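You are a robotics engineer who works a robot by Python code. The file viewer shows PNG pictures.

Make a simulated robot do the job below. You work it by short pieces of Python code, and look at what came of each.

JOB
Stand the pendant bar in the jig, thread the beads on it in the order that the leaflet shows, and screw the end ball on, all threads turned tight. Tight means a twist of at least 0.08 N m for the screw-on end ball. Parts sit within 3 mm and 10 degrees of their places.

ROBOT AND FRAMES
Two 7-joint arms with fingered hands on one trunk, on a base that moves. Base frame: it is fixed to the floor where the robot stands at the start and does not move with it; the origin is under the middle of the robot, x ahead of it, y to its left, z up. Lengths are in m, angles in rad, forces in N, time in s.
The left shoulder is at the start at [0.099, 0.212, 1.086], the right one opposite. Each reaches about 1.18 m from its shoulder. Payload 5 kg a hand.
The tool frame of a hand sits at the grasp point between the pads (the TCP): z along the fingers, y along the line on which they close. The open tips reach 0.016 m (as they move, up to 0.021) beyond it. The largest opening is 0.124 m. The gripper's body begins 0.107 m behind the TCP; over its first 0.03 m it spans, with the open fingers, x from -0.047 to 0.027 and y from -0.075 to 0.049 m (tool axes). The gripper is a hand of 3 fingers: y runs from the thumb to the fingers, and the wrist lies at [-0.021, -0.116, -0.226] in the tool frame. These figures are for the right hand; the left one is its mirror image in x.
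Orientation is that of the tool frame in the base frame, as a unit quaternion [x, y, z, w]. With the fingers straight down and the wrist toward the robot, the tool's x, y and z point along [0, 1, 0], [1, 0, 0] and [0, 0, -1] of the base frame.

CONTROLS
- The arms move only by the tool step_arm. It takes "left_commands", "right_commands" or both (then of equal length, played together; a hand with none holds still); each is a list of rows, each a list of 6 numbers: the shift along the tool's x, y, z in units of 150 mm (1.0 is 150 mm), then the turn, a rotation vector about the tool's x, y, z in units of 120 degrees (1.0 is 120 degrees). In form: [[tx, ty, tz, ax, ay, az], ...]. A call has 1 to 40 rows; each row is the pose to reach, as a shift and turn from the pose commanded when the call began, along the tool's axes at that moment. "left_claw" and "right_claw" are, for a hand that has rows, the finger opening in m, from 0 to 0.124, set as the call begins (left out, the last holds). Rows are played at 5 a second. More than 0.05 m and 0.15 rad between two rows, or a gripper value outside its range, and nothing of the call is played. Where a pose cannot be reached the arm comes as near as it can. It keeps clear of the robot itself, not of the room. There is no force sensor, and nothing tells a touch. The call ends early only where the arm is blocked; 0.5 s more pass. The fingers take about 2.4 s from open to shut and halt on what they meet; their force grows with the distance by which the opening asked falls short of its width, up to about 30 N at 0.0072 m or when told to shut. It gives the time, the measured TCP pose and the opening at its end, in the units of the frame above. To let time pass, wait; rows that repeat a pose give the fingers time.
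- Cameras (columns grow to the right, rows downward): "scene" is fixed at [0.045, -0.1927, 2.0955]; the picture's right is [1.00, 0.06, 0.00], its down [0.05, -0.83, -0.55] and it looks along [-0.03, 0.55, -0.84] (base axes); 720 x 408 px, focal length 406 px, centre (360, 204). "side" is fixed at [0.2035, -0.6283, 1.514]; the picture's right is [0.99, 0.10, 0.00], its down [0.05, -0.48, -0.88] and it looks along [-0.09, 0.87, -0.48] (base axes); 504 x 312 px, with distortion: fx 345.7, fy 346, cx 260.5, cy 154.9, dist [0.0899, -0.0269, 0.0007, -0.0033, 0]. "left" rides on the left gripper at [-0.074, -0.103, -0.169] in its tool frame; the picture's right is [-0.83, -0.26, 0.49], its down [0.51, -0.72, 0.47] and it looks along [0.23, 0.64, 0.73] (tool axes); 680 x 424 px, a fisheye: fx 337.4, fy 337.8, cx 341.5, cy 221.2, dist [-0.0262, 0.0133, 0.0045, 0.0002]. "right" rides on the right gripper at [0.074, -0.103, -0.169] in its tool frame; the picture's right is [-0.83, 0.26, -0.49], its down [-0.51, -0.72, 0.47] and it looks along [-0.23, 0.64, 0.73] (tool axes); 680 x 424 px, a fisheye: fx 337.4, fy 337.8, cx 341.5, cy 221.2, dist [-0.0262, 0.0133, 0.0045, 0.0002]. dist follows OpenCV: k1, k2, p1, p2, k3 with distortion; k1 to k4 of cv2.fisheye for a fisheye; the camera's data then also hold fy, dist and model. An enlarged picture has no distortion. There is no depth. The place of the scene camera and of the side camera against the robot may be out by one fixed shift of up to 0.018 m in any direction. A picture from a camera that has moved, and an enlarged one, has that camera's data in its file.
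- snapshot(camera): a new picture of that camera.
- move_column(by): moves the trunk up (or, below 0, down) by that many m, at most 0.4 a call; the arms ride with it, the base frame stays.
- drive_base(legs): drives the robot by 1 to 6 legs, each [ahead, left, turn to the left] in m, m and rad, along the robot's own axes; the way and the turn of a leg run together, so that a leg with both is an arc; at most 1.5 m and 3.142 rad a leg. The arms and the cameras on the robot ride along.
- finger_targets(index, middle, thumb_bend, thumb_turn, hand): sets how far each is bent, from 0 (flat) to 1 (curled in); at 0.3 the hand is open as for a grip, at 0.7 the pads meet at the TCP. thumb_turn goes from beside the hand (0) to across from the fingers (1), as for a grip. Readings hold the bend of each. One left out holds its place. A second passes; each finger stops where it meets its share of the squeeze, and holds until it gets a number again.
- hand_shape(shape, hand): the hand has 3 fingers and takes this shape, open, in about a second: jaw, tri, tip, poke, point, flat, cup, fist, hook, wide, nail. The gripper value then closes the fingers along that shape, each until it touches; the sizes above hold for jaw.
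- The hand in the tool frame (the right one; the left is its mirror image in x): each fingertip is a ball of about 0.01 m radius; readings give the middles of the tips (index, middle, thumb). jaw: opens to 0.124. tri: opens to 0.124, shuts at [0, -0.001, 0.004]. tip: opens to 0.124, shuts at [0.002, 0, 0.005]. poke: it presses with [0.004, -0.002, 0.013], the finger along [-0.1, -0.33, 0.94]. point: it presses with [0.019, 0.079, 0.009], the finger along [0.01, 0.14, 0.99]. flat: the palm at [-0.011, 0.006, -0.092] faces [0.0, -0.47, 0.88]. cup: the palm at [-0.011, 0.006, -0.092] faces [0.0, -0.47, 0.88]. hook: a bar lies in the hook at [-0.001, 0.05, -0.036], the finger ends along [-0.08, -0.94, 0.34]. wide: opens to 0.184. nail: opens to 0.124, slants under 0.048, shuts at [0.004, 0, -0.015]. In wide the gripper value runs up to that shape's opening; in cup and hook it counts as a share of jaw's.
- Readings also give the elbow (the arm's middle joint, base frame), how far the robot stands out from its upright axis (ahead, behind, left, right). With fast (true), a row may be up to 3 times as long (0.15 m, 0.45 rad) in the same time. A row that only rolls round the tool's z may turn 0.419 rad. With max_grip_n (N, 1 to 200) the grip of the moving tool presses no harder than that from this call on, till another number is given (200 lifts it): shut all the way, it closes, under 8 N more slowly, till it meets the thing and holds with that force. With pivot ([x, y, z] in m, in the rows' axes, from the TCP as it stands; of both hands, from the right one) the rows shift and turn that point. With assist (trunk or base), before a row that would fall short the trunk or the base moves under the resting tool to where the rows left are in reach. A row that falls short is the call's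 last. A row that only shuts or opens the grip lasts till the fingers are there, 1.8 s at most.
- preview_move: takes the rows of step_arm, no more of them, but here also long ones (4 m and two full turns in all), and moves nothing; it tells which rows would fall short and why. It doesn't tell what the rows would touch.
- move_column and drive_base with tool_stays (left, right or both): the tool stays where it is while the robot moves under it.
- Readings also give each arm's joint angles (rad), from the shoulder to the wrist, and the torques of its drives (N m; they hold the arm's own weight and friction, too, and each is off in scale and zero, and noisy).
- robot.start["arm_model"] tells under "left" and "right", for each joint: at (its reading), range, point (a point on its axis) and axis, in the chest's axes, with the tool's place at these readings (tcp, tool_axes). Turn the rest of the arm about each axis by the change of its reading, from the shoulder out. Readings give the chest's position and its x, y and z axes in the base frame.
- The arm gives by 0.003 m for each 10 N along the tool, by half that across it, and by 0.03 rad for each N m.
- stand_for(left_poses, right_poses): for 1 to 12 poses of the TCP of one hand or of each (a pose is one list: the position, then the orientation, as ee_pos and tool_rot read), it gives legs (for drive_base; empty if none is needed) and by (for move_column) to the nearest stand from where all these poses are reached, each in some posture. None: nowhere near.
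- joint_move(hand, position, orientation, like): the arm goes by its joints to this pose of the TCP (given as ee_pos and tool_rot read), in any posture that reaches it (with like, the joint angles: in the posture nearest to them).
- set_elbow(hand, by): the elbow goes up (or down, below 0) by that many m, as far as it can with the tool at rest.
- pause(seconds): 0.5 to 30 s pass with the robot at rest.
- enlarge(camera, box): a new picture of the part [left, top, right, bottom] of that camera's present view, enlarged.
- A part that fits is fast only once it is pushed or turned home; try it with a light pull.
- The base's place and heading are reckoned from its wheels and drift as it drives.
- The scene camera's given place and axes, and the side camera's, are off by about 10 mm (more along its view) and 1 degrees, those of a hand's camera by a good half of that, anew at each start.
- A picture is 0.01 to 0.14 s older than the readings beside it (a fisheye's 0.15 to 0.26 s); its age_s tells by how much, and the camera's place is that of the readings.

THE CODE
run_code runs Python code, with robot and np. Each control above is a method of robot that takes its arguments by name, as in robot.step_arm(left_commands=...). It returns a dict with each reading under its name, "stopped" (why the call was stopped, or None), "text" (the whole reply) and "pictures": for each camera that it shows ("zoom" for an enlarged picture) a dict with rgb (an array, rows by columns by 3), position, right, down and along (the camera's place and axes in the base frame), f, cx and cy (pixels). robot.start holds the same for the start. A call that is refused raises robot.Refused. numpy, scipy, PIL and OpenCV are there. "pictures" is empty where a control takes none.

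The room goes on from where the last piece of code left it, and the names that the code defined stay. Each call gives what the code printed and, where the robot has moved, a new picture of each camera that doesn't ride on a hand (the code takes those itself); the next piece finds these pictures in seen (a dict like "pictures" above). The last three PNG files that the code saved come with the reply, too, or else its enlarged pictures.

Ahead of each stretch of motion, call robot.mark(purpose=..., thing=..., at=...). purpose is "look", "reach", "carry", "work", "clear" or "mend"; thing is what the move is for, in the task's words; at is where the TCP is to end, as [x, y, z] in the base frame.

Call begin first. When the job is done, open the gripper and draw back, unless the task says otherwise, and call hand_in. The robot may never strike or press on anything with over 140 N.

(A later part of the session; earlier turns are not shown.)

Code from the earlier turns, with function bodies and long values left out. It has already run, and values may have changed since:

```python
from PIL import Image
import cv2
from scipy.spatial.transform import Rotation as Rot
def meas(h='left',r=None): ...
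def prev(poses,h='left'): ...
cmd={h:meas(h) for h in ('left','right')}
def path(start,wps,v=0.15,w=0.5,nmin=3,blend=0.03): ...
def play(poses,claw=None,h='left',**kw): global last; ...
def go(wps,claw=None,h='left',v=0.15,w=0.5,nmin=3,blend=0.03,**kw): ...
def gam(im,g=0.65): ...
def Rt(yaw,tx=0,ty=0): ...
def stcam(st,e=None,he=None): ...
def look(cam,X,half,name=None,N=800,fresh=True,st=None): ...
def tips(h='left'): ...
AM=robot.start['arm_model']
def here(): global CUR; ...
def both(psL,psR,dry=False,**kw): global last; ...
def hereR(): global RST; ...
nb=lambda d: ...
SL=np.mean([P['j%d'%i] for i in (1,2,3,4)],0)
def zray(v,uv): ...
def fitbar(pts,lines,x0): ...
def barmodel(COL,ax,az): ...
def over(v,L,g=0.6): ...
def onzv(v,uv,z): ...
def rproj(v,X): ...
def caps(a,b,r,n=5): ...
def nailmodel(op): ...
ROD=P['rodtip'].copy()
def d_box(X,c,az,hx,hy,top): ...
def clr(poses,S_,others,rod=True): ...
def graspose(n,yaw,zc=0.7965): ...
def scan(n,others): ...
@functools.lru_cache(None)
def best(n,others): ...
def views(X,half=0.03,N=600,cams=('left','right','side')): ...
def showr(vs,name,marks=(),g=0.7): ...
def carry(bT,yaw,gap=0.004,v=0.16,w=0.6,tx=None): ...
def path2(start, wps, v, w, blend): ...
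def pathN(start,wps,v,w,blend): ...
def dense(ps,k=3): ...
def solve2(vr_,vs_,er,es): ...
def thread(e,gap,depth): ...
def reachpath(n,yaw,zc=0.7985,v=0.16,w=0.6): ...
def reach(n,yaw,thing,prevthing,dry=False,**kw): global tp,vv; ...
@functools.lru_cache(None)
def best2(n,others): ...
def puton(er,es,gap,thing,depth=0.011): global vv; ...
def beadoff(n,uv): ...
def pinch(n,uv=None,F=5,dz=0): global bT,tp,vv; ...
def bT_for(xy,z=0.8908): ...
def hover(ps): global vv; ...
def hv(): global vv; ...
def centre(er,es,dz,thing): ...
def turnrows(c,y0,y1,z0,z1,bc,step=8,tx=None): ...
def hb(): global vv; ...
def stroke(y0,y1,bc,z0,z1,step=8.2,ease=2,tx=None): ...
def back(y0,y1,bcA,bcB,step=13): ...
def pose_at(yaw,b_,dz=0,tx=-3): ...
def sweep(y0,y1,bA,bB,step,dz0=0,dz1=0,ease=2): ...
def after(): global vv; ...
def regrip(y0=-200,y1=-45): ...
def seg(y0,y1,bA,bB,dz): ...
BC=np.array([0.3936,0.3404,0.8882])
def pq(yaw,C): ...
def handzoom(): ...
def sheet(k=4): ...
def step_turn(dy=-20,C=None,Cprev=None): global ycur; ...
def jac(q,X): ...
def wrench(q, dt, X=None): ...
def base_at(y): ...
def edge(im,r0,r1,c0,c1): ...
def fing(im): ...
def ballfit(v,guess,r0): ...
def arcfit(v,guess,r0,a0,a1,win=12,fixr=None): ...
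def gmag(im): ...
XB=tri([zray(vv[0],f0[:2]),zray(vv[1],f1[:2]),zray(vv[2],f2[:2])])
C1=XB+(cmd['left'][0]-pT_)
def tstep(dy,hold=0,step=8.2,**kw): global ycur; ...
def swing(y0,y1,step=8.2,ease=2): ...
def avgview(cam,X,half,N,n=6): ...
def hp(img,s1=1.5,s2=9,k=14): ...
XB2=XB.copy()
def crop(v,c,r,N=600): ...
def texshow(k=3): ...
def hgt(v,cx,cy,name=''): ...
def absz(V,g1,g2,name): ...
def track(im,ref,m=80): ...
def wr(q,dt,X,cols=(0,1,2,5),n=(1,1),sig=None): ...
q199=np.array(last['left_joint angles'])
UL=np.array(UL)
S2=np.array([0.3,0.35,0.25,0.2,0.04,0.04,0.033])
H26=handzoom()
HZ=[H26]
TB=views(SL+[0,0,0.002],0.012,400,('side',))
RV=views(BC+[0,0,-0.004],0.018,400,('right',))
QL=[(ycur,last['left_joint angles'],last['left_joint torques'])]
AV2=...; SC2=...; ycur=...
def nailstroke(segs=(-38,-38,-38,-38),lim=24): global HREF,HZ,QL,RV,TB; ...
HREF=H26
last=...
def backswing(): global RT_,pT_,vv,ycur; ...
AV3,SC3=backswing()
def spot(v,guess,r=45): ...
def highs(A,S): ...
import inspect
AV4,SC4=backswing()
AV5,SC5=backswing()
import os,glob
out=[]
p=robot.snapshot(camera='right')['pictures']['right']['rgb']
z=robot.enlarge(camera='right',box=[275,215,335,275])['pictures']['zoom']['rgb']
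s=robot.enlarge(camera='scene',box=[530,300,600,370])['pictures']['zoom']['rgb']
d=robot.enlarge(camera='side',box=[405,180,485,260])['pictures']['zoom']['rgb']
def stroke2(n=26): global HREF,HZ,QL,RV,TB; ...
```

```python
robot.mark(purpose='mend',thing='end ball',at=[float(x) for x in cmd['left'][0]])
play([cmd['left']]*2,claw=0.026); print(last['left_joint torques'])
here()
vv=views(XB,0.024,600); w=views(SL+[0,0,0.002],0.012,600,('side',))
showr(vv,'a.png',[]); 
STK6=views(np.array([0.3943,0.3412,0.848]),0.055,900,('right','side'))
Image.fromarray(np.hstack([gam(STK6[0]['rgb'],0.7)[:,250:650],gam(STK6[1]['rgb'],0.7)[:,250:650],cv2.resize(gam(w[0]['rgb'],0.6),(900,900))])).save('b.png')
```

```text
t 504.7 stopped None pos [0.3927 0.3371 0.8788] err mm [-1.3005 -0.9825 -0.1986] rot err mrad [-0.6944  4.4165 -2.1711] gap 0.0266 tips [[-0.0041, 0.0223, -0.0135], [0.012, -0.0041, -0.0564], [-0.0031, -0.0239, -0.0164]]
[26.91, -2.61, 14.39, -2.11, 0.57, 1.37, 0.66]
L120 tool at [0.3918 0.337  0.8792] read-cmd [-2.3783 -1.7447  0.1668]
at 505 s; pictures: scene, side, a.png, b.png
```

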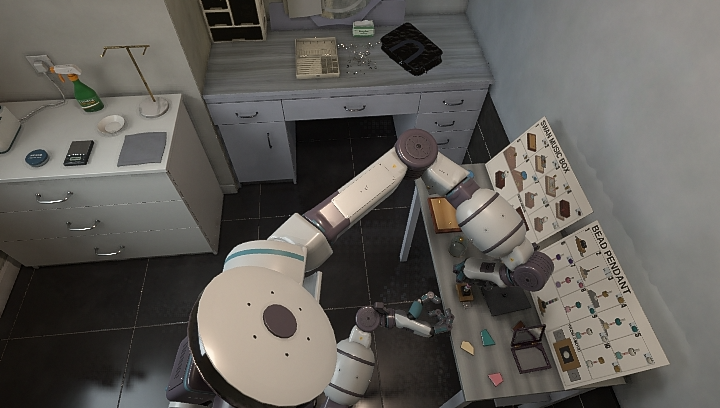

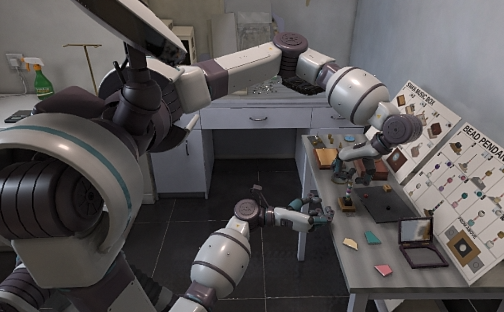

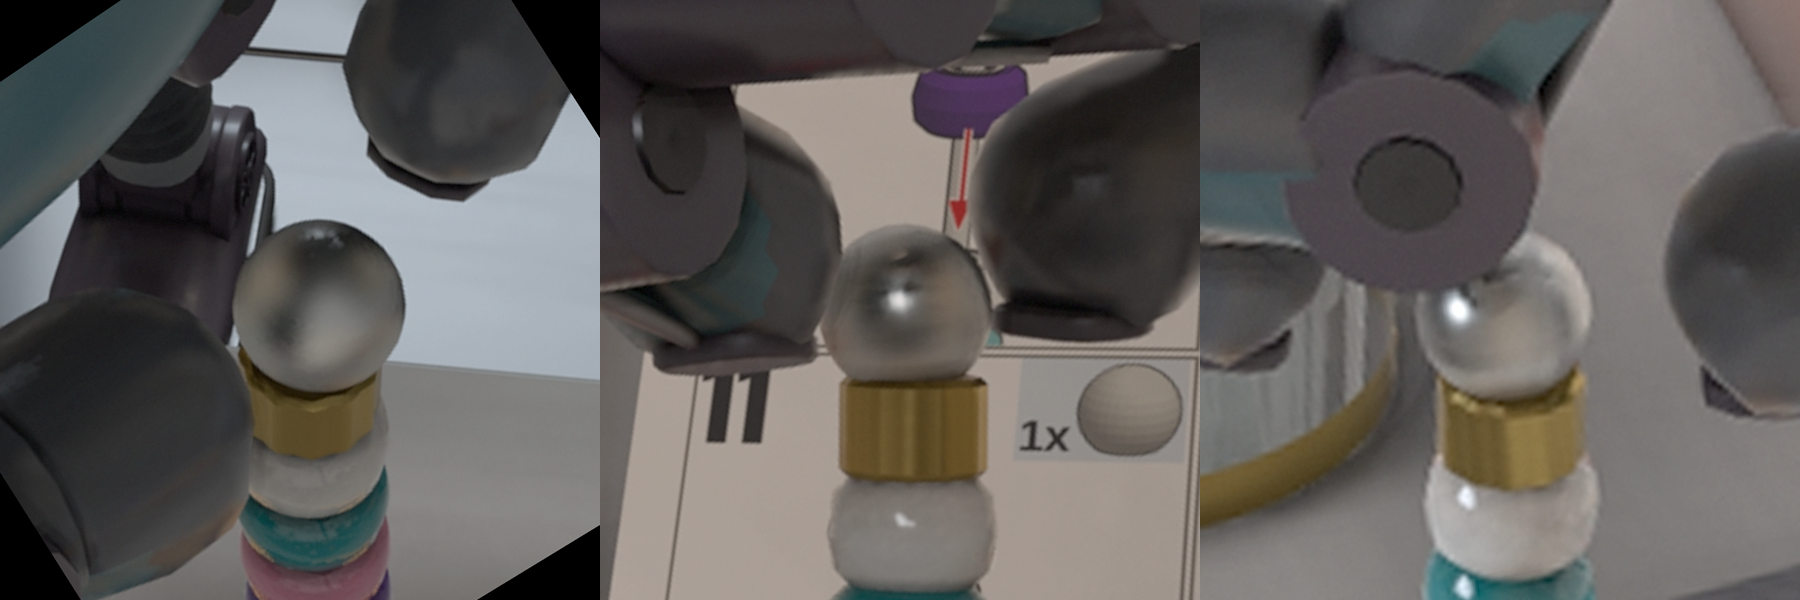

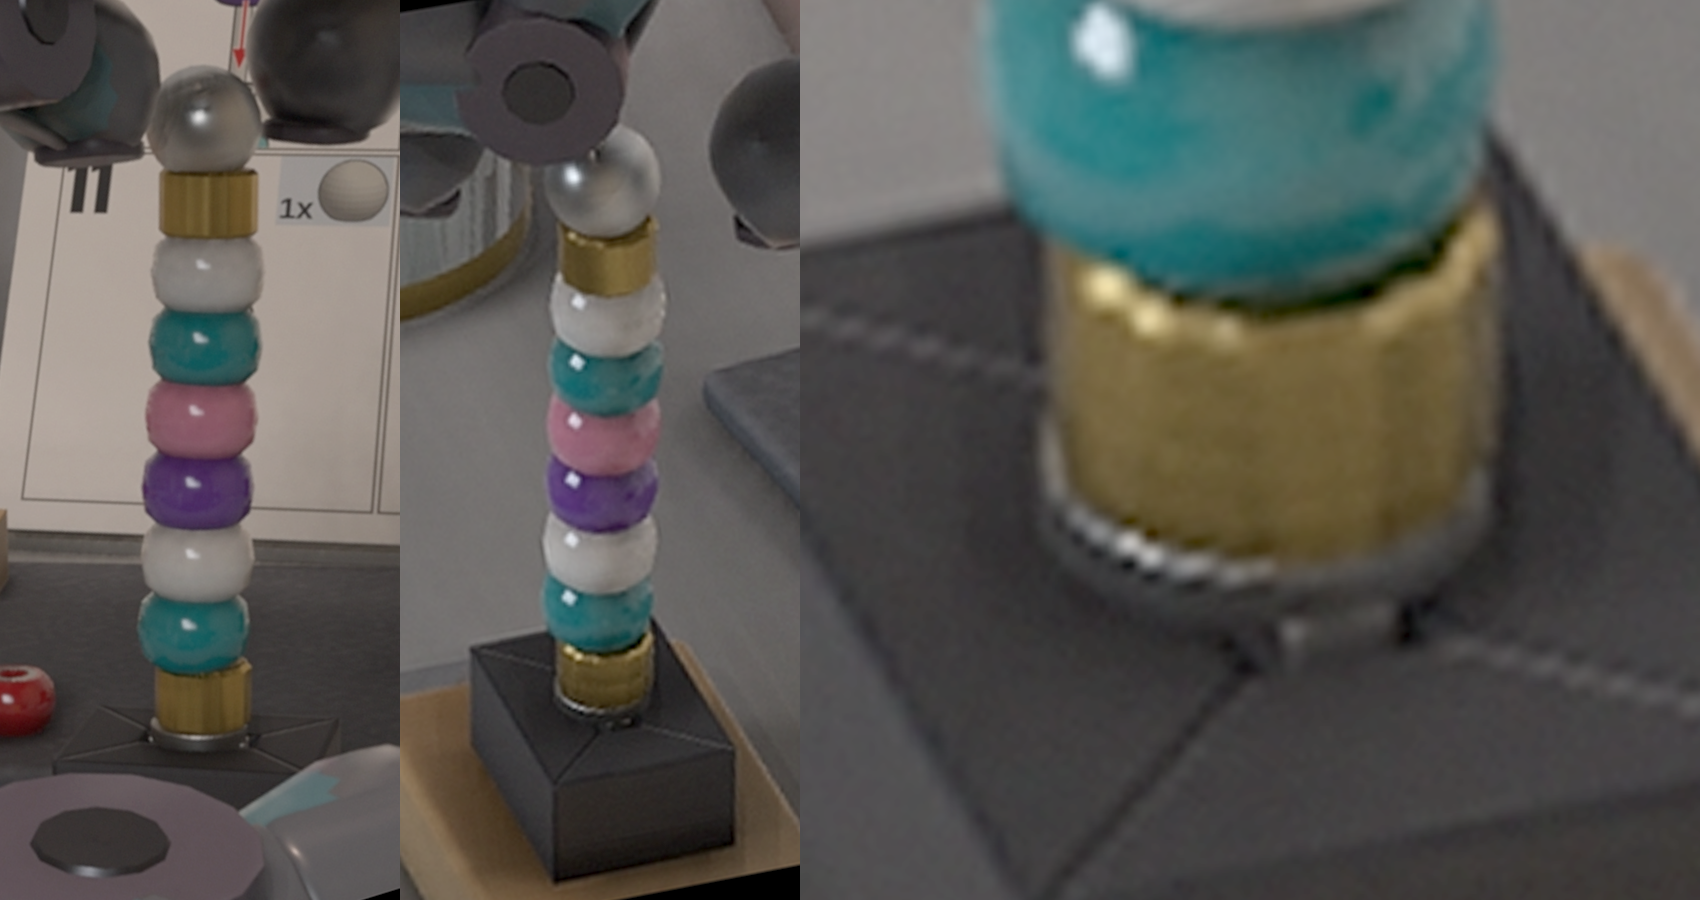

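```python
ps=swing(ycur,-47)
t=prev(ps)['text']; print(len(ps),t.split('\n')[0])
if 'every row' in t:
    robot.mark(purpose='reach',thing='end ball',at=[float(x) for x in ps[-1][0]])
    play(ps+[ps[-1]]*2,claw=0.022); ycur=-47; print(last['left_joint torques'])
    pT_,RT_=here()
    vv=views(XB,0.024,640); tp=tips(); showr(vv,'a.png',[tp[0],tp[2]])
    hgt(vv[1],318,326,'now'); absz(vv,(322,328),(323,336),'now')
    AV6,SC6={c:avgview(c,XB2,0.009,600) for c in ('right','side')},avgview('scene',XB2,0.012,600)
    for A,S_ in ((AV2,SC2),(AV3,SC3),(AV4,SC4),(AV5,SC5),(AV6,SC6)): print(highs(A,S_))
    STK6=views(np.array([0.3943,0.3412,0.848]),0.055,900,('right','side'))
```

```text
21 every row is in reach
t 510.5 stopped None pos [0.3988 0.3422 0.8796] err mm [-1.804  -1.7753  0.6014] rot err mrad [-1.8602 -0.7327 -1.3591] gap 0.0218 tips [[-0.0053, 0.0207, -0.0143], [0.012, -0.0041, -0.0564], [-0.0029, -0.0217, -0.0169]]
[17.89, -7.87, 16.08, -0.29, 0.39, -0.82, 0.6]
L121 tool at [0.3984 0.3428 0.8798] read-cmd [-2.3919 -1.8014  1.2782]
now r 6.78  top 4.99  bottom 13.04  mid 9.01
now [319.  318.9  90.6] [322.8 335.1  92.3] [394.55 341.39 886.95] z by right 888.49
right grain diff 6.216039814814815
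side grain diff 0.8087509259259259
scene grain diff 0.766137962962963
[392.1735 339.9201 890.5957]
[392.2202 339.8616 890.43  ]
[392.1437 339.8365 890.3022]
[392.2725 340.1304 890.1366]
[392.2406 340.4383 890.128 ]
at 511 s; pictures: scene, side, a.png
```

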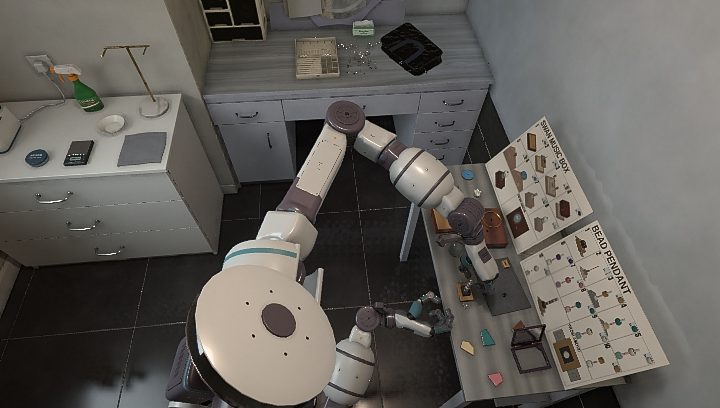

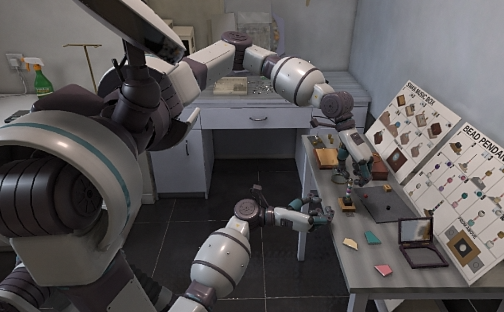

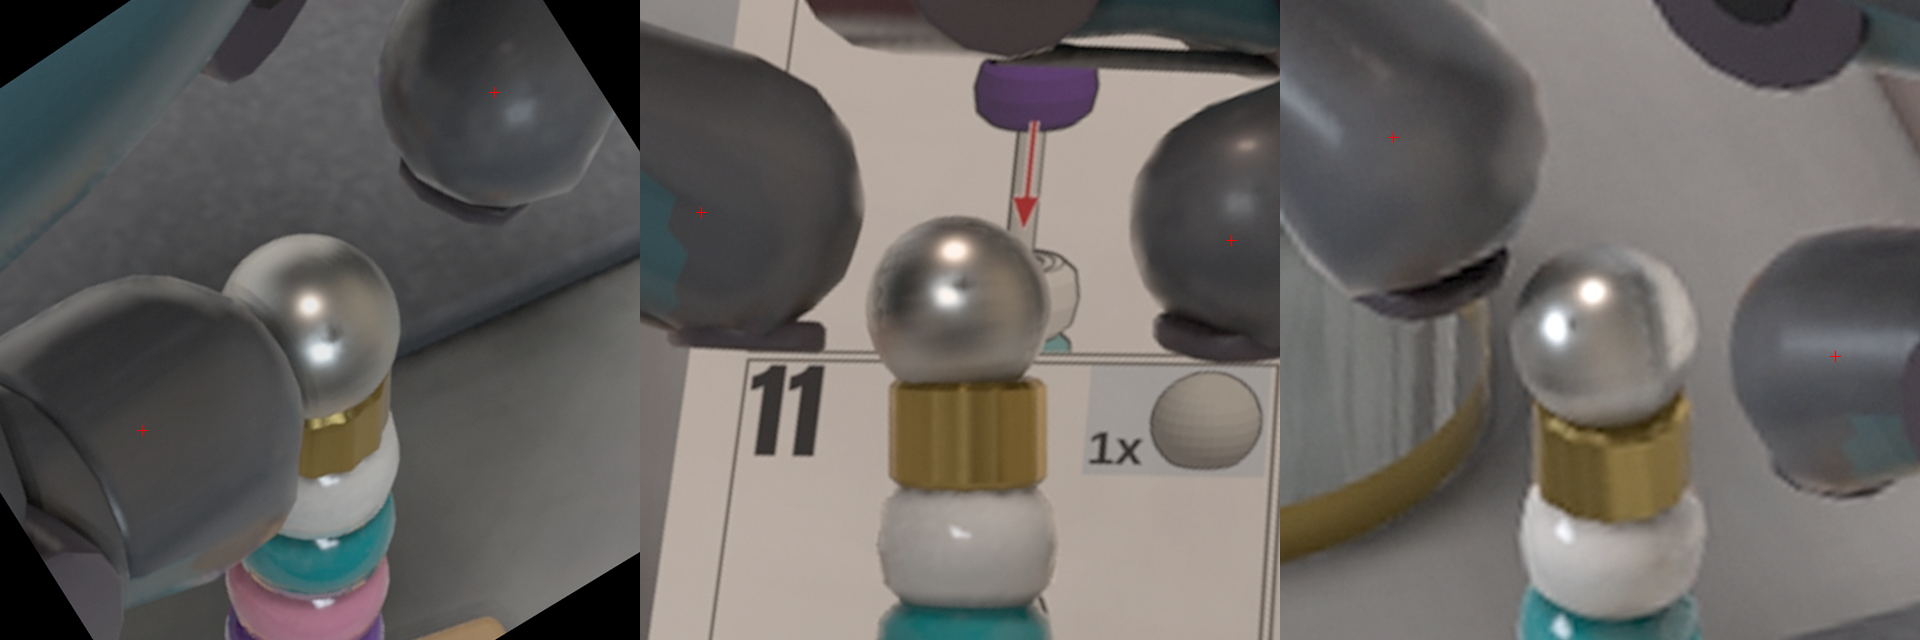

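```python
print([highs({'side':avgview('side',XB2,0.009,600)},avgview('scene',XB2,0.012,600)) for _ in range(2)])
v_=views(XB,0.024,640,('right',)); hgt(v_[0],320,328,'now'); Image.fromarray(gam(v_[0]['rgb'],0.6)).save('b.png')
robot.mark(purpose='work',thing='end ball',at=[float(x) for x in pq(-92,C1)[0]])
bq=np.array([-0.0044,-0.0012,-0.0092])
play([cmd['left']]*2,claw=0.0,max_grip_n=6)
play([cmd['left']]*6,claw=0.0,max_grip_n=28); print(last['left_joint torques'])
HREF=handzoom(); print('grip vs H26',track(HREF,H26))
HZ=[HREF]; TB=views(SL+[0,0,0.002],0.012,400,('side',)); RV=views(BC+[0,0,-0.004],0.018,400,('right',)); QL=[]
SM=[]
if last['left_finger_gap']>0.001:
    tstep(-45,step=7.5); tr=track(HZ[-1],H26); print('   vs H26',tr)
    while tr['thumb'][0]-tr['index'][0]<46 and ycur>-170 and last['left_finger_gap']>0.001:
        tstep(-22,step=7.5); tr=track(HZ[-1],H26); print('   vs H26',tr)
    SM.append((last['clock'],last['left_joint angles'],last['left_joint torques'],tr))
    for k in range(8):
        r_=robot.pause(seconds=0.5); SM.append((r_['clock'],r_['left_joint angles'],r_['left_joint torques'],track(handzoom(),H26)))
    for s_ in SM: print(s_[0],s_[2],s_[3])
sheet(4)
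```

```text
side grain diff 0.8096722222222222
scene grain diff 0.7592555555555556
side grain diff 0.808962962962963
scene grain diff 0.7636055555555555
[array([392.241 , 340.4381, 890.1277]), array([392.2413, 340.4388, 890.127 ])]
now r 6.78  top 4.80  bottom 12.85  mid 8.83
t 512.0 stopped None pos [0.3989 0.3424 0.8795] err mm [-1.704  -1.5753  0.5014] rot err mrad [-1.8602 -0.7327 -1.3591] gap 0.0063 tips [[-0.0061, 0.0121, -0.0129], [0.0119, -0.0043, -0.062], [-0.0033, -0.0158, -0.0172]]
t 513.5 stopped None pos [0.3989 0.3422 0.8812] err mm [-1.704  -1.7753  2.2014] rot err mrad [-1.8602 -0.7327 -1.3591] gap 0.0041 tips [[-0.0061, 0.0121, -0.0129], [0.0119, -0.0028, -0.0696], [-0.0032, -0.0155, -0.0155]]
[16.94, -7.35, 15.2, -0.18, 0.52, -0.45, 0.58]
grip vs H26 {'index': (4.2, -16.7), 'thumb': (8.5, -8.3)}
t 515.1 stopped None pos [0.3985 0.338  0.8804] err mm [-2.423  -2.4993  1.3014] rot err mrad [-6.068  -3.8941  0.9099] gap 0.0027 tips [[-0.0056, 0.0117, -0.0129], [0.0123, -0.0032, -0.0714], [-0.0061, -0.0146, -0.0162]]
   (-92, [20.54, -5.04, 15.07, -0.77, 1.0, -0.2, 0.34])
   shift px {'index': (-6.2, 11.0), 'thumb': (19.0, -18.2)}
   vs H26 {'index': (-2.3, -7.7), 'thumb': (25.7, -27.0)}
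t 516.1 stopped None pos [0.3999 0.3371 0.8797] err mm [-0.1991 -1.8662  0.6014] rot err mrad [-3.496   2.7873  6.0492] gap 0.0027 tips [[-0.006, 0.0104, -0.0136], [0.0123, -0.0032, -0.0714], [-0.0081, -0.0154, -0.0154]]
   (-114, [22.95, -4.26, 16.24, -0.44, 1.7, 1.15, 0.68])
   shift px {'index': (-7.2, 9.8), 'thumb': (54.3, -33.7)}
   vs H26 {'index': (-4.0, -10.0), 'thumb': (63.0, -41.9)}
516.1 [22.95, -4.26, 16.24, -0.44, 1.7, 1.15, 0.68] {'index': (-4.0, -10.0), 'thumb': (63.0, -41.9)}
516.6 [22.5, -4.53, 14.11, -0.45, 1.27, 0.87, 0.56] {'index': (-4.2, -9.7), 'thumb': (61.0, -40.9)}
517.2 [22.3, -4.45, 14.11, -0.77, 1.32, 0.89, 0.48] {'index': (-4.1, -9.8), 'thumb': (60.9, -40.9)}
517.7 [22.23, -3.14, 14.37, -0.69, 1.41, 0.88, 0.47] {'index': (-3.3, -8.7), 'thumb': (51.7, -36.7)}
518.2 [22.29, -3.36, 13.82, -0.28, 1.25, 0.81, 0.48] {'index': (-3.9, -9.9), 'thumb': (49.9, -36.0)}
518.7 [22.38, -4.5, 14.71, -0.68, 1.23, 0.87, 0.41] {'index': (-0.2, -12.3), 'thumb': (28.5, -27.7)}
519.2 [22.09, -4.18, 14.05, -0.95, 1.23, 0.78, 0.52] {'index': (1.3, -14.8), 'thumb': (1.2, -16.9)}
519.7 [22.51, -3.8, 14.4, -0.77, 1.23, 0.9, 0.57] {'index': (1.7, -14.2), 'thumb': (1.2, -16.9)}
520.2 [21.94, -3.7, 14.0, -0.58, 1.33, 0.81, 0.55] {'index': (1.6, -14.1), 'thumb': (1.2, -16.9)}
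at 520 s; pictures: scene, side, b.png, a.png
```

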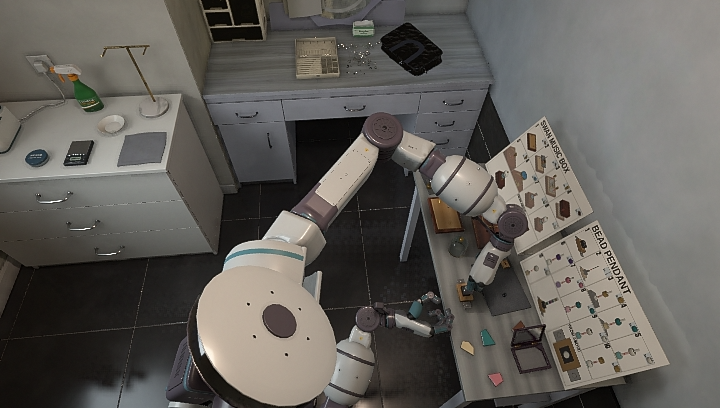

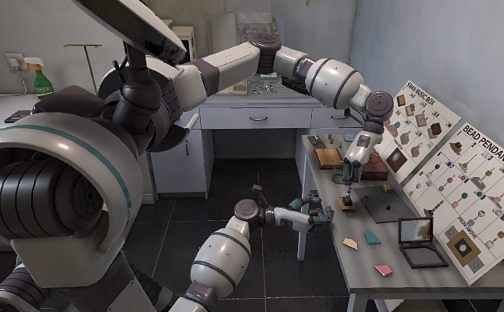

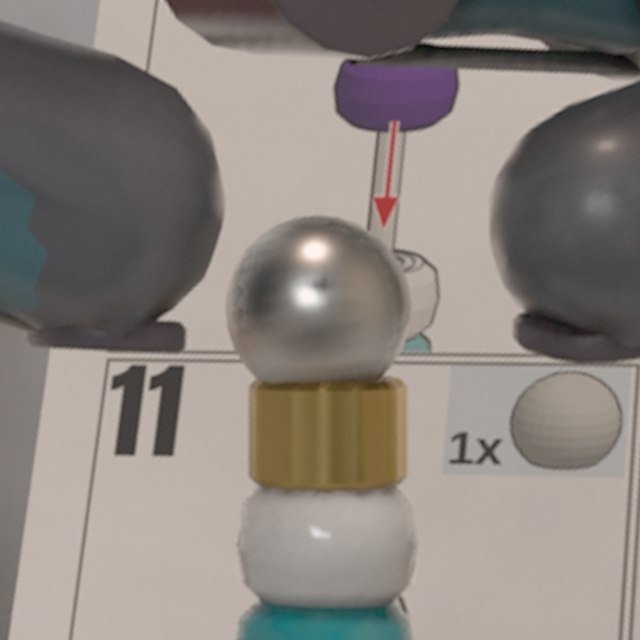

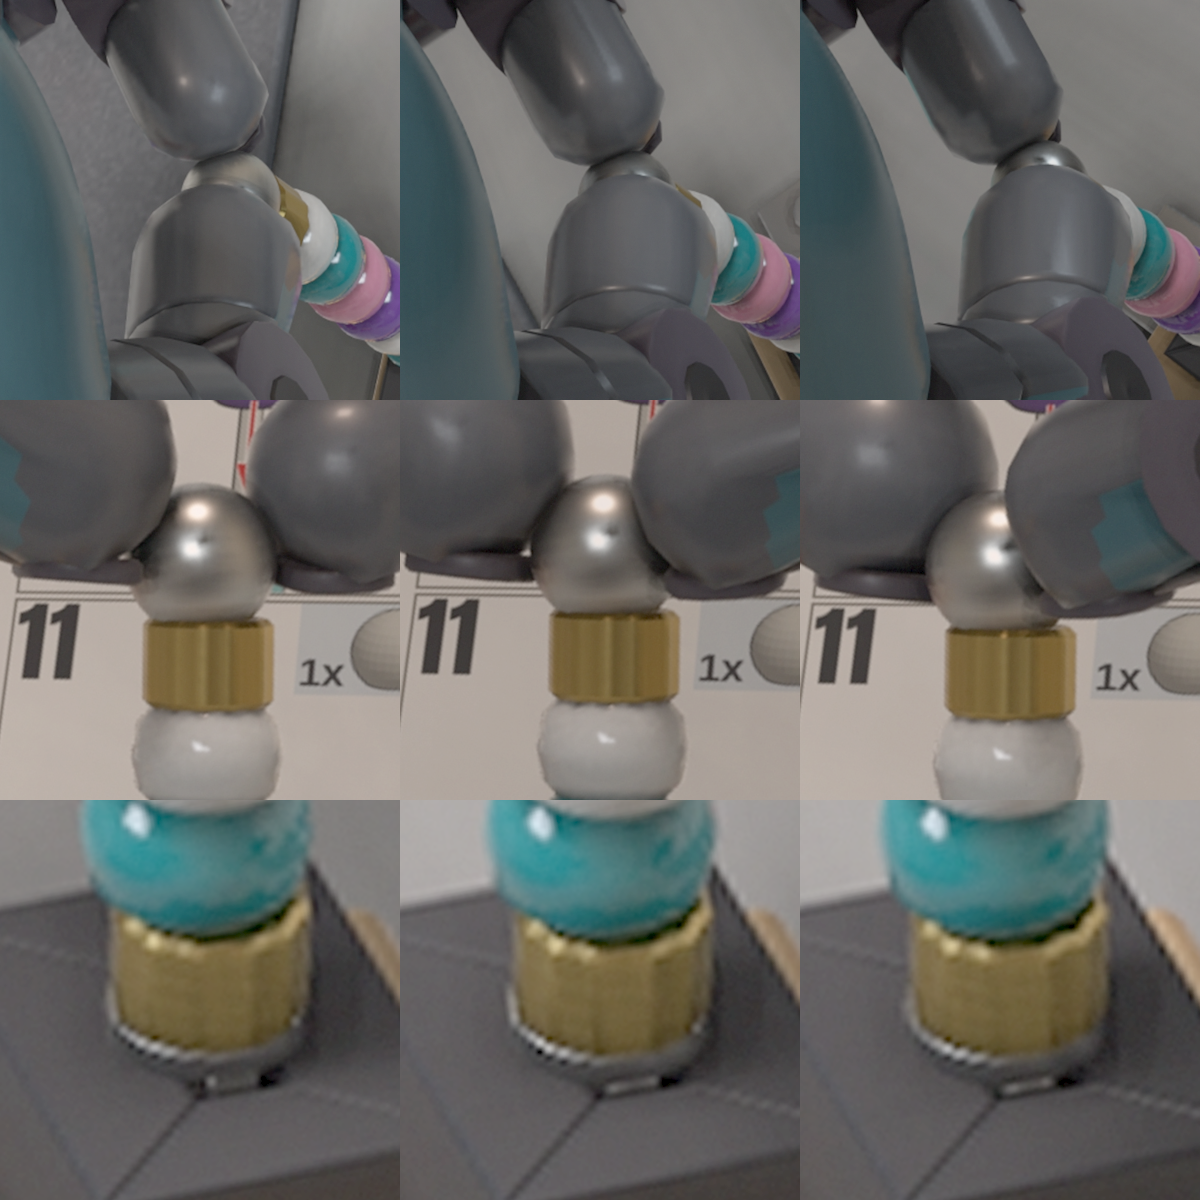

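```python
for k in range(10):
    r_=robot.pause(seconds=0.5); SM.append((r_['clock'],r_['left_joint angles'],r_['left_joint torques'],track(handzoom(),H26)))
for s_ in SM[9:]: print(s_[0],s_[2],s_[3])
Tq=np.array([s_[2] for s_ in SM]); bd_=np.array([s_[3]['thumb'][0]-s_[3]['index'][0] for s_ in SM]); q114=np.array(SM[-1][1])
print(bd_.round(0)); print(q114, r_['left_fingertips'], r_['left_finger_gap'],r_['left_bend'])
A_=np.c_[np.ones(len(Tq)-1),bd_[1:]/60]; co=np.linalg.lstsq(A_,Tq[1:],rcond=None)[0]; print('per 60px',co[1].round(3),'sd',(Tq[1:]-A_@co).std(0).round(3), 'S2',S2)
ne=1/np.linalg.inv(A_.T@A_)[1,1]
print(wr(q114,co[1],SL,n=(ne,1e9),sig=S2)); print(wr(q114,co[1],XB,n=(ne,1e9),sig=S2))
print(jac(q114,XB).round(3))
HZ.append(handzoom()); RV.extend(views(BC+[0,0,-0.004],0.018,400,('right',))); TB.extend(views(SL+[0,0,0.002],0.012,400,('side',))); sheet(4)
```

```text
520.7 [22.1, -4.44, 14.32, -0.66, 1.22, 0.84, 0.48] {'index': (1.7, -14.1), 'thumb': (1.2, -16.9)}
521.2 [22.01, -3.91, 13.95, -0.95, 1.25, 0.79, 0.5] {'index': (1.7, -14.1), 'thumb': (1.2, -16.9)}
521.8 [22.24, -4.21, 13.58, -0.9, 1.19, 0.84, 0.56] {'index': (1.7, -14.3), 'thumb': (1.2, -16.9)}
522.3 [22.44, -4.02, 14.38, -1.41, 1.28, 0.81, 0.54] {'index': (1.7, -14.2), 'thumb': (1.2, -16.9)}
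522.8 [21.7, -3.49, 13.84, -1.01, 1.29, 0.82, 0.51] {'index': (1.6, -14.0), 'thumb': (1.2, -16.9)}
523.3 [21.7, -3.81, 14.05, -1.03, 1.34, 0.81, 0.53] {'index': (1.6, -14.1), 'thumb': (1.1, -16.9)}
523.8 [22.7, -3.51, 14.09, -0.98, 1.26, 0.78, 0.53] {'index': (1.3, -14.9), 'thumb': (1.1, -16.9)}
524.3 [22.24, -3.74, 13.98, -0.79, 1.18, 0.79, 0.46] {'index': (1.8, -14.2), 'thumb': (1.1, -16.9)}
524.8 [22.17, -3.73, 14.39, -0.84, 1.25, 0.79, 0.52] {'index': (1.3, -14.9), 'thumb': (1.2, -16.9)}
525.3 [22.59, -3.86, 14.19, -0.8, 1.2, 0.66, 0.54] {'index': (1.7, -14.2), 'thumb': (1.2, -16.9)}
[67. 65. 65. 55. 54. 29. -0. -0. -0. -0. -0. -0. -0. -0. -0. -0. -1. -0. -0.]
[ 2.334  1.103 -2.012  1.672 -0.826  1.292  1.513] [[-0.006, 0.0104, -0.0136], [0.0123, -0.0032, -0.0714], [-0.0014, -0.0156, -0.0156]] 0.0023 [0.74, 1.0, 0.5, 1.0]
per 60px [ 0.158 -0.109  0.057  0.341  0.057  0.065 -0.031] sd [0.262 0.395 0.258 0.194 0.052 0.047 0.039] S2 [0.3   0.35  0.25  0.2   0.04  0.04  0.033]
(array([-0.165, -0.166,  0.173, -0.064]), array([0.073, 0.095, 0.194, 0.02 ]), array([-0.7, -0.1,  0. , -1.4,  0.4,  0.2, -0.3]))
(array([-0.222, -0.221,  0.177, -0.062]), array([0.096, 0.12 , 0.188, 0.021]), array([-0.7, -0.2,  0.1, -1.1,  0.4,  0.1, -0.2]))
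[[ 0.289 -0.001  0.558 -0.004 -1.    -0.   ]
 [-0.127  0.485 -0.028 -0.213  0.001  0.977]
 [ 0.269 -0.182  0.44  -0.445 -0.891 -0.096]
 [-0.335 -0.362 -0.01  -0.179  0.194 -0.965]
 [-0.085 -0.197  0.111 -0.828  0.5    0.254]
 [-0.218  0.1    0.028  0.269  0.752 -0.602]
 [-0.046 -0.003  0.016  0.245  0.551  0.798]]
at 525 s; pictures: scene, side, a.png
```

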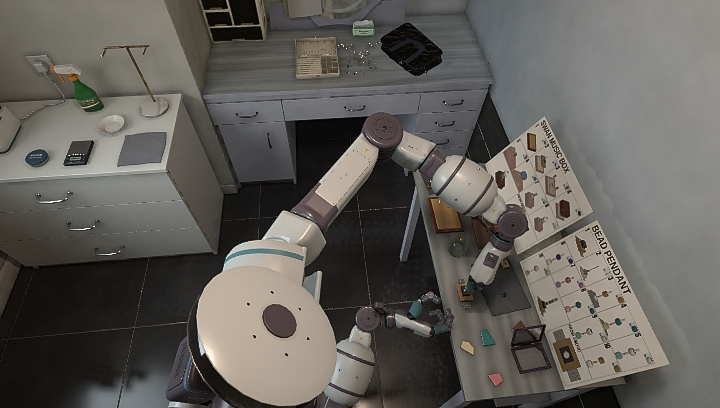

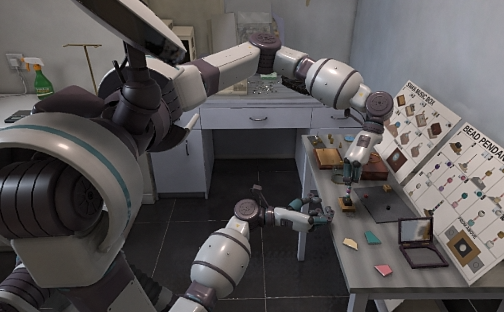

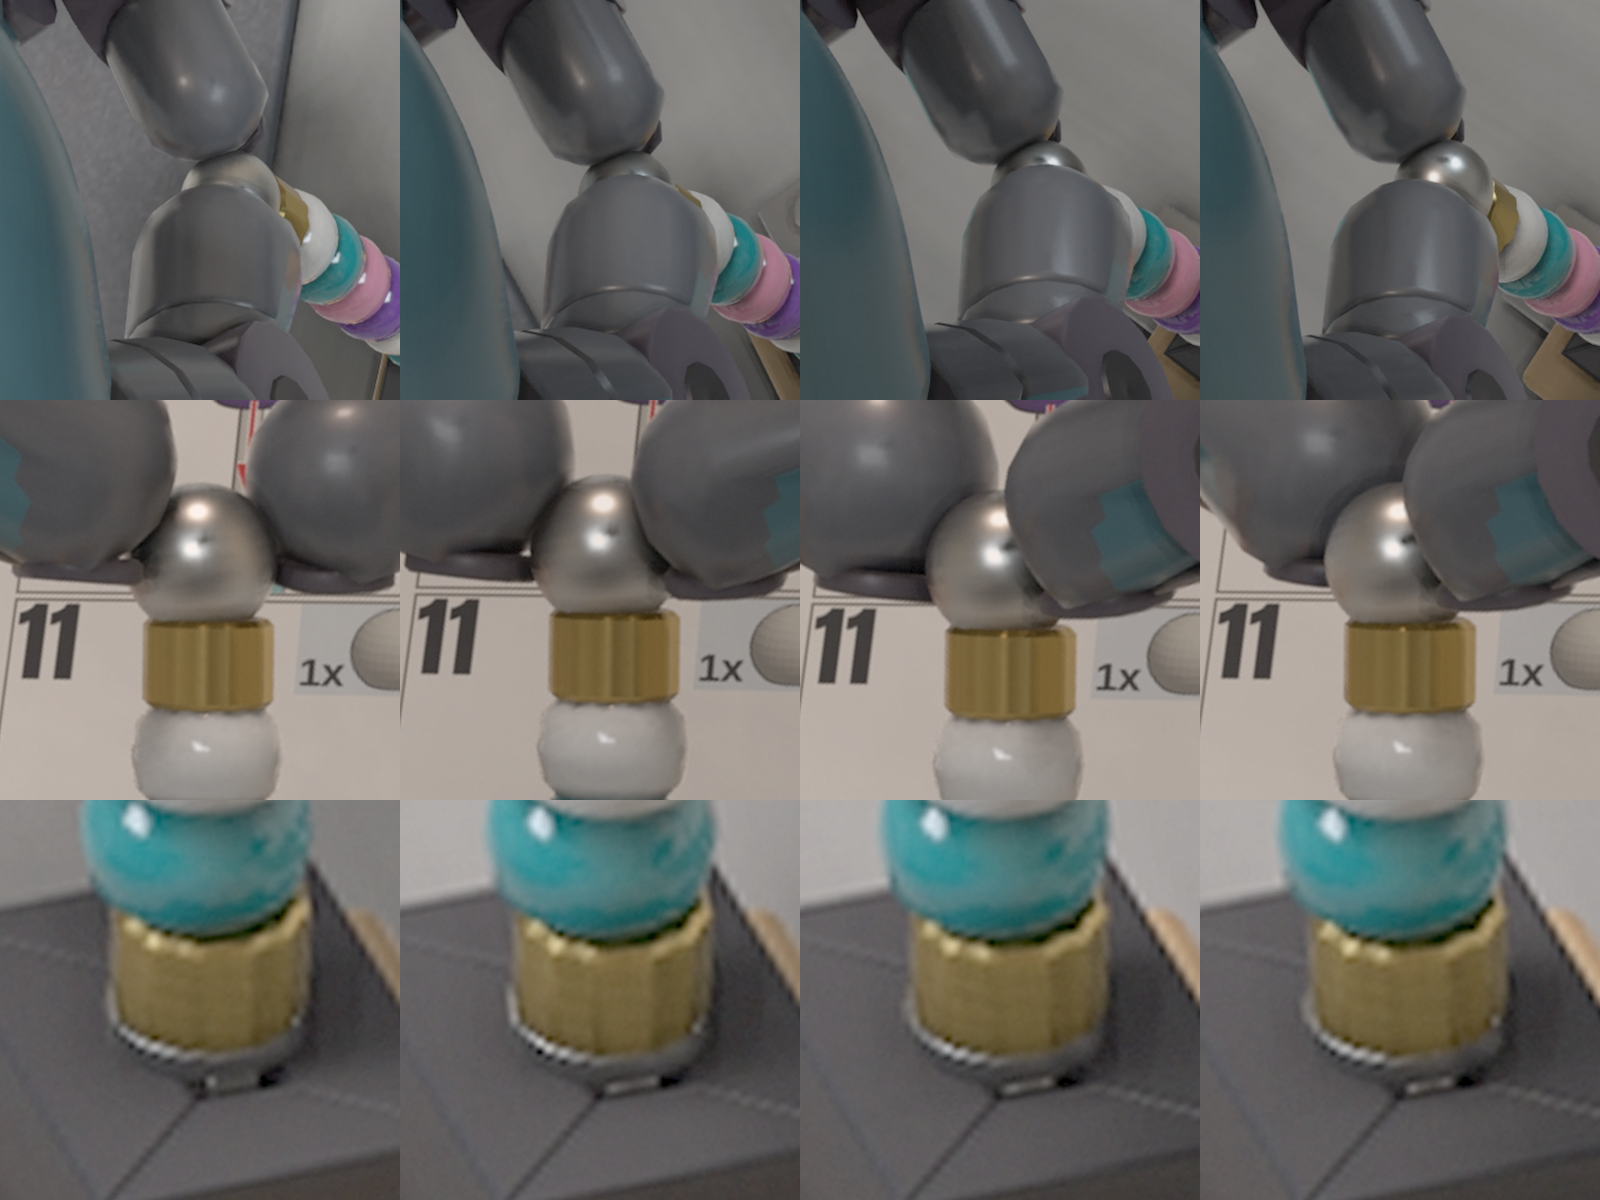

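```python
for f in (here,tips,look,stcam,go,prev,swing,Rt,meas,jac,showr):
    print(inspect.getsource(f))
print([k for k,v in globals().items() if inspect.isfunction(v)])
print(cmd['right'],meas('right'))
```

```text
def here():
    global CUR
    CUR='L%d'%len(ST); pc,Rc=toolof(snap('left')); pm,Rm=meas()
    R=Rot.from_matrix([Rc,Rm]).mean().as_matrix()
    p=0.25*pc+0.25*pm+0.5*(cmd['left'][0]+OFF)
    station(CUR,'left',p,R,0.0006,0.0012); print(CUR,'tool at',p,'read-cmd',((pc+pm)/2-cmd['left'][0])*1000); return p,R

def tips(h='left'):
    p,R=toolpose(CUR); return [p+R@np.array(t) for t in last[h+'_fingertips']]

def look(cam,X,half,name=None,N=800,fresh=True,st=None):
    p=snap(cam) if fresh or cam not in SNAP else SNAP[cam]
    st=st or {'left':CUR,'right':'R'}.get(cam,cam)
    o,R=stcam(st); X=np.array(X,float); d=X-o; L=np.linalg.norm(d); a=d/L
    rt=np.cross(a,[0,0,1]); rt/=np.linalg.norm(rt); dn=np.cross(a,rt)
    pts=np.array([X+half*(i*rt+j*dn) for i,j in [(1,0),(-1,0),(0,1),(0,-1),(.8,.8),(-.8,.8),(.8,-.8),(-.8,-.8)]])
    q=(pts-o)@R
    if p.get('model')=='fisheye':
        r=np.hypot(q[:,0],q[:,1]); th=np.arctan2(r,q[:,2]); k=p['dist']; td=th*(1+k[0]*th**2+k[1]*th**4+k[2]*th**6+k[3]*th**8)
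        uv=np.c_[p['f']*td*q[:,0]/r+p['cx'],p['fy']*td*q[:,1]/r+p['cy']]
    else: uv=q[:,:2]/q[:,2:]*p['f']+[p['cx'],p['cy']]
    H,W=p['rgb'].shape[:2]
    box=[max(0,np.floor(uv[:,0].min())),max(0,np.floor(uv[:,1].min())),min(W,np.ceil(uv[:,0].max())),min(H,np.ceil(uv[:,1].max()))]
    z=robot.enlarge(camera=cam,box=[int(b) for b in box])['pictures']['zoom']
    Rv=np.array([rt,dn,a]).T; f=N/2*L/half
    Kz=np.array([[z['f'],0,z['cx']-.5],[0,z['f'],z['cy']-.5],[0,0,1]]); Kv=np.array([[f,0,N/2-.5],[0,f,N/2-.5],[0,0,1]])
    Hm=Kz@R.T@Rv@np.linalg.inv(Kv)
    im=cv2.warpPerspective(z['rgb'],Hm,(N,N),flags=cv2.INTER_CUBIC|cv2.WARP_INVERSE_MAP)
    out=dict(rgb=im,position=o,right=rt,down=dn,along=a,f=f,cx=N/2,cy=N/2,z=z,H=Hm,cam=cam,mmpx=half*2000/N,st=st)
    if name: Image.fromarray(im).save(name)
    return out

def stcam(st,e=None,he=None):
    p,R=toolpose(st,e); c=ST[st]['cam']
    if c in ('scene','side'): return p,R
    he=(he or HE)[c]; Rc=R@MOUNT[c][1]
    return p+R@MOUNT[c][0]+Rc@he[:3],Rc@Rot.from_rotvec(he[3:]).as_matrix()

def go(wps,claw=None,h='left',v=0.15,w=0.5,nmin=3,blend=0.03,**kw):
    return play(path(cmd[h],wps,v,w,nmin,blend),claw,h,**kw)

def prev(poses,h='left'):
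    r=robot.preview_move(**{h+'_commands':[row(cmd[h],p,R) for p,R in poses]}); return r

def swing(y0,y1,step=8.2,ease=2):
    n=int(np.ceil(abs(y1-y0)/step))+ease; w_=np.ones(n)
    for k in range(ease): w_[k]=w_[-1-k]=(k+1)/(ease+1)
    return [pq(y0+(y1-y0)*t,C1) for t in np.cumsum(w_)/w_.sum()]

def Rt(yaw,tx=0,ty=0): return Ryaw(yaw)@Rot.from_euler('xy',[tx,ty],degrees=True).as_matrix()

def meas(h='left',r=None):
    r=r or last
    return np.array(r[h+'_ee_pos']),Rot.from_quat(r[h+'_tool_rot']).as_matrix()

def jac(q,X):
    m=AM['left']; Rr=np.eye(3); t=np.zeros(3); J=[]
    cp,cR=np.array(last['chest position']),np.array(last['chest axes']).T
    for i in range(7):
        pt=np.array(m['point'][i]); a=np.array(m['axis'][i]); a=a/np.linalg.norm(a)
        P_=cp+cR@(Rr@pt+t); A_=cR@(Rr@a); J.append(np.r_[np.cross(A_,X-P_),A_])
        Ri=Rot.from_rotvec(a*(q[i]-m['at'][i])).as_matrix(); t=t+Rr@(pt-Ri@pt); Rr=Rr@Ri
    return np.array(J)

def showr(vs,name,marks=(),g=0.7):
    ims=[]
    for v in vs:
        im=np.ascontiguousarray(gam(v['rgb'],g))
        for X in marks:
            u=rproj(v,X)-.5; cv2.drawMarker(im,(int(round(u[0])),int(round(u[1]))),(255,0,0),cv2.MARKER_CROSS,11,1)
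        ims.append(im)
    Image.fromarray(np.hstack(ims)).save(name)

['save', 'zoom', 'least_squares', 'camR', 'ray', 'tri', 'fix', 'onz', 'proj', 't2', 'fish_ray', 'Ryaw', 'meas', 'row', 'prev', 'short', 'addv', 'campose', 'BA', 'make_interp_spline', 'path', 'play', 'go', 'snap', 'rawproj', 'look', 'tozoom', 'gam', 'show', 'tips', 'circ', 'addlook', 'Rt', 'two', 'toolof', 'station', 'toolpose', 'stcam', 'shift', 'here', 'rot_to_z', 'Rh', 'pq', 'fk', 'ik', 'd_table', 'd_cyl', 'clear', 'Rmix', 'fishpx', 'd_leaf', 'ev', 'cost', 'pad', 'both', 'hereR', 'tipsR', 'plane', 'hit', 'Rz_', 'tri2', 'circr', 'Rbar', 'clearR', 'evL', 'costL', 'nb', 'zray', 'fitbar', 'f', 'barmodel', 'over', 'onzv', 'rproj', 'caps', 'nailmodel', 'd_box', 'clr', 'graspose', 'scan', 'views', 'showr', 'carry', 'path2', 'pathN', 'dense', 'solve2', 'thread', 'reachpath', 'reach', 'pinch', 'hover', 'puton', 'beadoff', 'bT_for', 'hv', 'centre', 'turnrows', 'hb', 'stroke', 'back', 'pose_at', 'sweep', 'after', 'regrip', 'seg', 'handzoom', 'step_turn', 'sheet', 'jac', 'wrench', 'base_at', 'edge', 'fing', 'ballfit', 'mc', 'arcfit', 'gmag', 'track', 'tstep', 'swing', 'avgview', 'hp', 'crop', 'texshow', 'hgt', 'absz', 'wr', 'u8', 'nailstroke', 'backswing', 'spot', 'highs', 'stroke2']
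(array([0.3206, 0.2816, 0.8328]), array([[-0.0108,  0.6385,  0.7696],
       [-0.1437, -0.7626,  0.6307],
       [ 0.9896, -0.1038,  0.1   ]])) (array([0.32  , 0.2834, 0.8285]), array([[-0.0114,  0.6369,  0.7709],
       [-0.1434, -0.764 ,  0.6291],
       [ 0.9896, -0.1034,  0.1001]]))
at 525 s; pictures: none, as the robot has not moved
```

```python
def Rs(az,pitch=0):
    a=np.radians(az); R0=np.c_[[0,0,1.],[np.sin(a),-np.cos(a),0],[np.cos(a),np.sin(a),0]]
    return R0@Rot.from_euler('y',-pitch,degrees=True).as_matrix()
bs=np.array([0.0040,-0.0012,-0.0095]); CS=np.array([0.3943,0.3414,0.8878])
def ps_(az,back=0,C=None,pitch=0):
    R_=Rs(az,pitch); return ((CS if C is None else C)-R_@(bs+[0,0,back]),R_)
print(Rs(40,10).round(2))
for seq in ([ps_(40,0.05),ps_(75,0.04),ps_(75)]+[ps_(a) for a in (65,55,45,35,25,15,5)],[ps_(40,0.05),ps_(95,0.04),ps_(95)]+[ps_(a) for a in (85,75,60)]):
    print(prev(seq,'right')['text'][:600])
print(AM['right']['range'], last['right_joint angles'])
```

```text
[[ 0.13  0.64  0.75]
 [ 0.11 -0.77  0.63]
 [ 0.98  0.   -0.17]]
every row is in reach
right fingertips at the last pose, as now bent (base frame): [[0.392, 0.318, 0.887], [0.347, 0.34, 0.87], [0.385, 0.362, 0.886]]
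every row is in reach
right fingertips at the last pose, as now bent (base frame): [[0.412, 0.326, 0.887], [0.368, 0.302, 0.87], [0.372, 0.346, 0.886]]
[[-1.15192, 2.96706], [-0.40143, 2.56563], [-2.56563, 2.56563], [0.03491, 2.51327], [-2.86234, 2.86234], [-2.00713, 2.00713], [-3.00197, 3.00197]] [0.703, -0.01, -1.194, 1.796, -1.326, -1.196, 2.981]
at 525 s; pictures: scene, side
```

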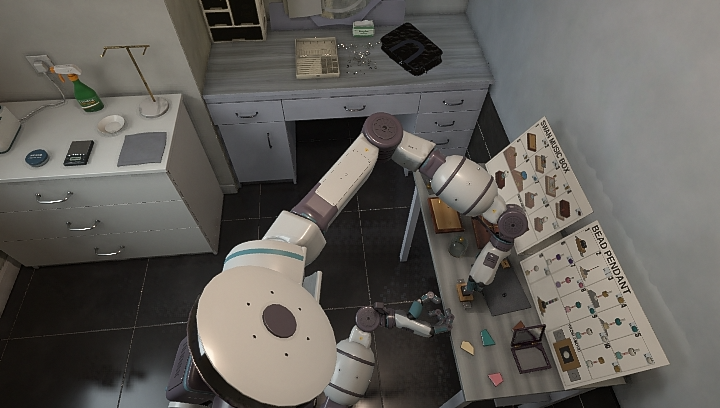

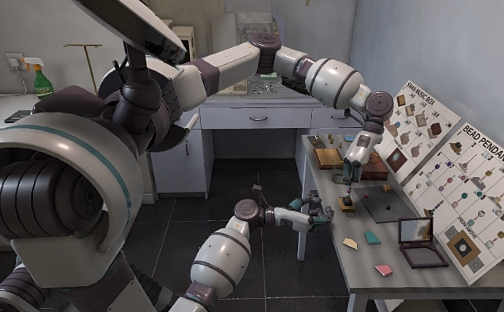

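```python
bs=np.array([0.0017,0.0,0.0050])
pL0,RL0=cmd['left']
pL1=pL0+[0,0,0.035]; pL2=pL0+np.r_[0.04*np.cos(np.radians(66)),0.04*np.sin(np.radians(66)),0.088]
psL=[cmd['left']]*2+path(cmd['left'],[(pL1,RL0),(pL2,RL0)],v=0.09,blend=0.02)
psR=[cmd['right']]*5+path(cmd['right'],[ps_(84,0.048)],v=0.12,w=0.45)
n_=max(len(psL),len(psR)); print(len(psL),len(psR))
psL+= [psL[-1]]*(n_-len(psL)); psR+=[psR[-1]]*(n_-len(psR))
robot.mark(purpose='reach',thing='end ball',at=[float(x) for x in psR[-1][0]])
if both(psL,psR,left_claw=0.026,right_claw=0.05):
    last=robot.hand_shape(shape='tip',hand='right'); print(last['right_fingertips'],last['right_joint angles'],last['right_elbow'])
    here(); hereR()
    vv=views(XB,0.05,640); showr(vv,'a.png',[XB])
    AV7,SC7={'side':avgview('side',XB2,0.009,600)},avgview('scene',XB2,0.012,600)
    print(highs(AV6,SC6),highs(AV7,SC7))
    Image.fromarray(np.hstack([AV7['side']['rgb'],SC7['rgb']])).save('b.png')
```

```text
10 18
left t 530.4 None [0.414  0.3738 0.9686] [-2.3686 -1.708   1.5014] 0.0266 [[-0.0038, 0.0248, -0.014], [0.0133, -0.0041, -0.0568], [-0.003, -0.0243, -0.0165]]
right t 530.4 None [0.3895 0.2888 0.8858] [ 0.74    0.1097 -0.3   ] 0.0497 [[0.0035, 0.0349, -0.013], [-0.0135, -0.0045, -0.0569], [0.0029, -0.0346, -0.0145]]
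[[0.0001, 0.0697, 0.0046], [-0.0135, -0.0045, -0.0569], [0.0015, -0.0708, 0.0032]] [1.082, 0.305, -1.131, 1.901, -0.422, -0.482, 2.569] [0.0832, -0.3216, 0.7829]
L122 tool at [0.4142 0.3741 0.968 ] read-cmd [-2.4337 -2.3623  1.5238]
R123 tool at [0.3894 0.289  0.8859] read-cmd [ 0.9602  0.4653 -0.2678]
side grain diff 0.8014824074074074
scene grain diff 0.761724074074074
[392.2406 340.4383 890.128 ] [392.0843 339.9103 890.262 ]
at 537 s; pictures: scene, side, a.png, b.png
```

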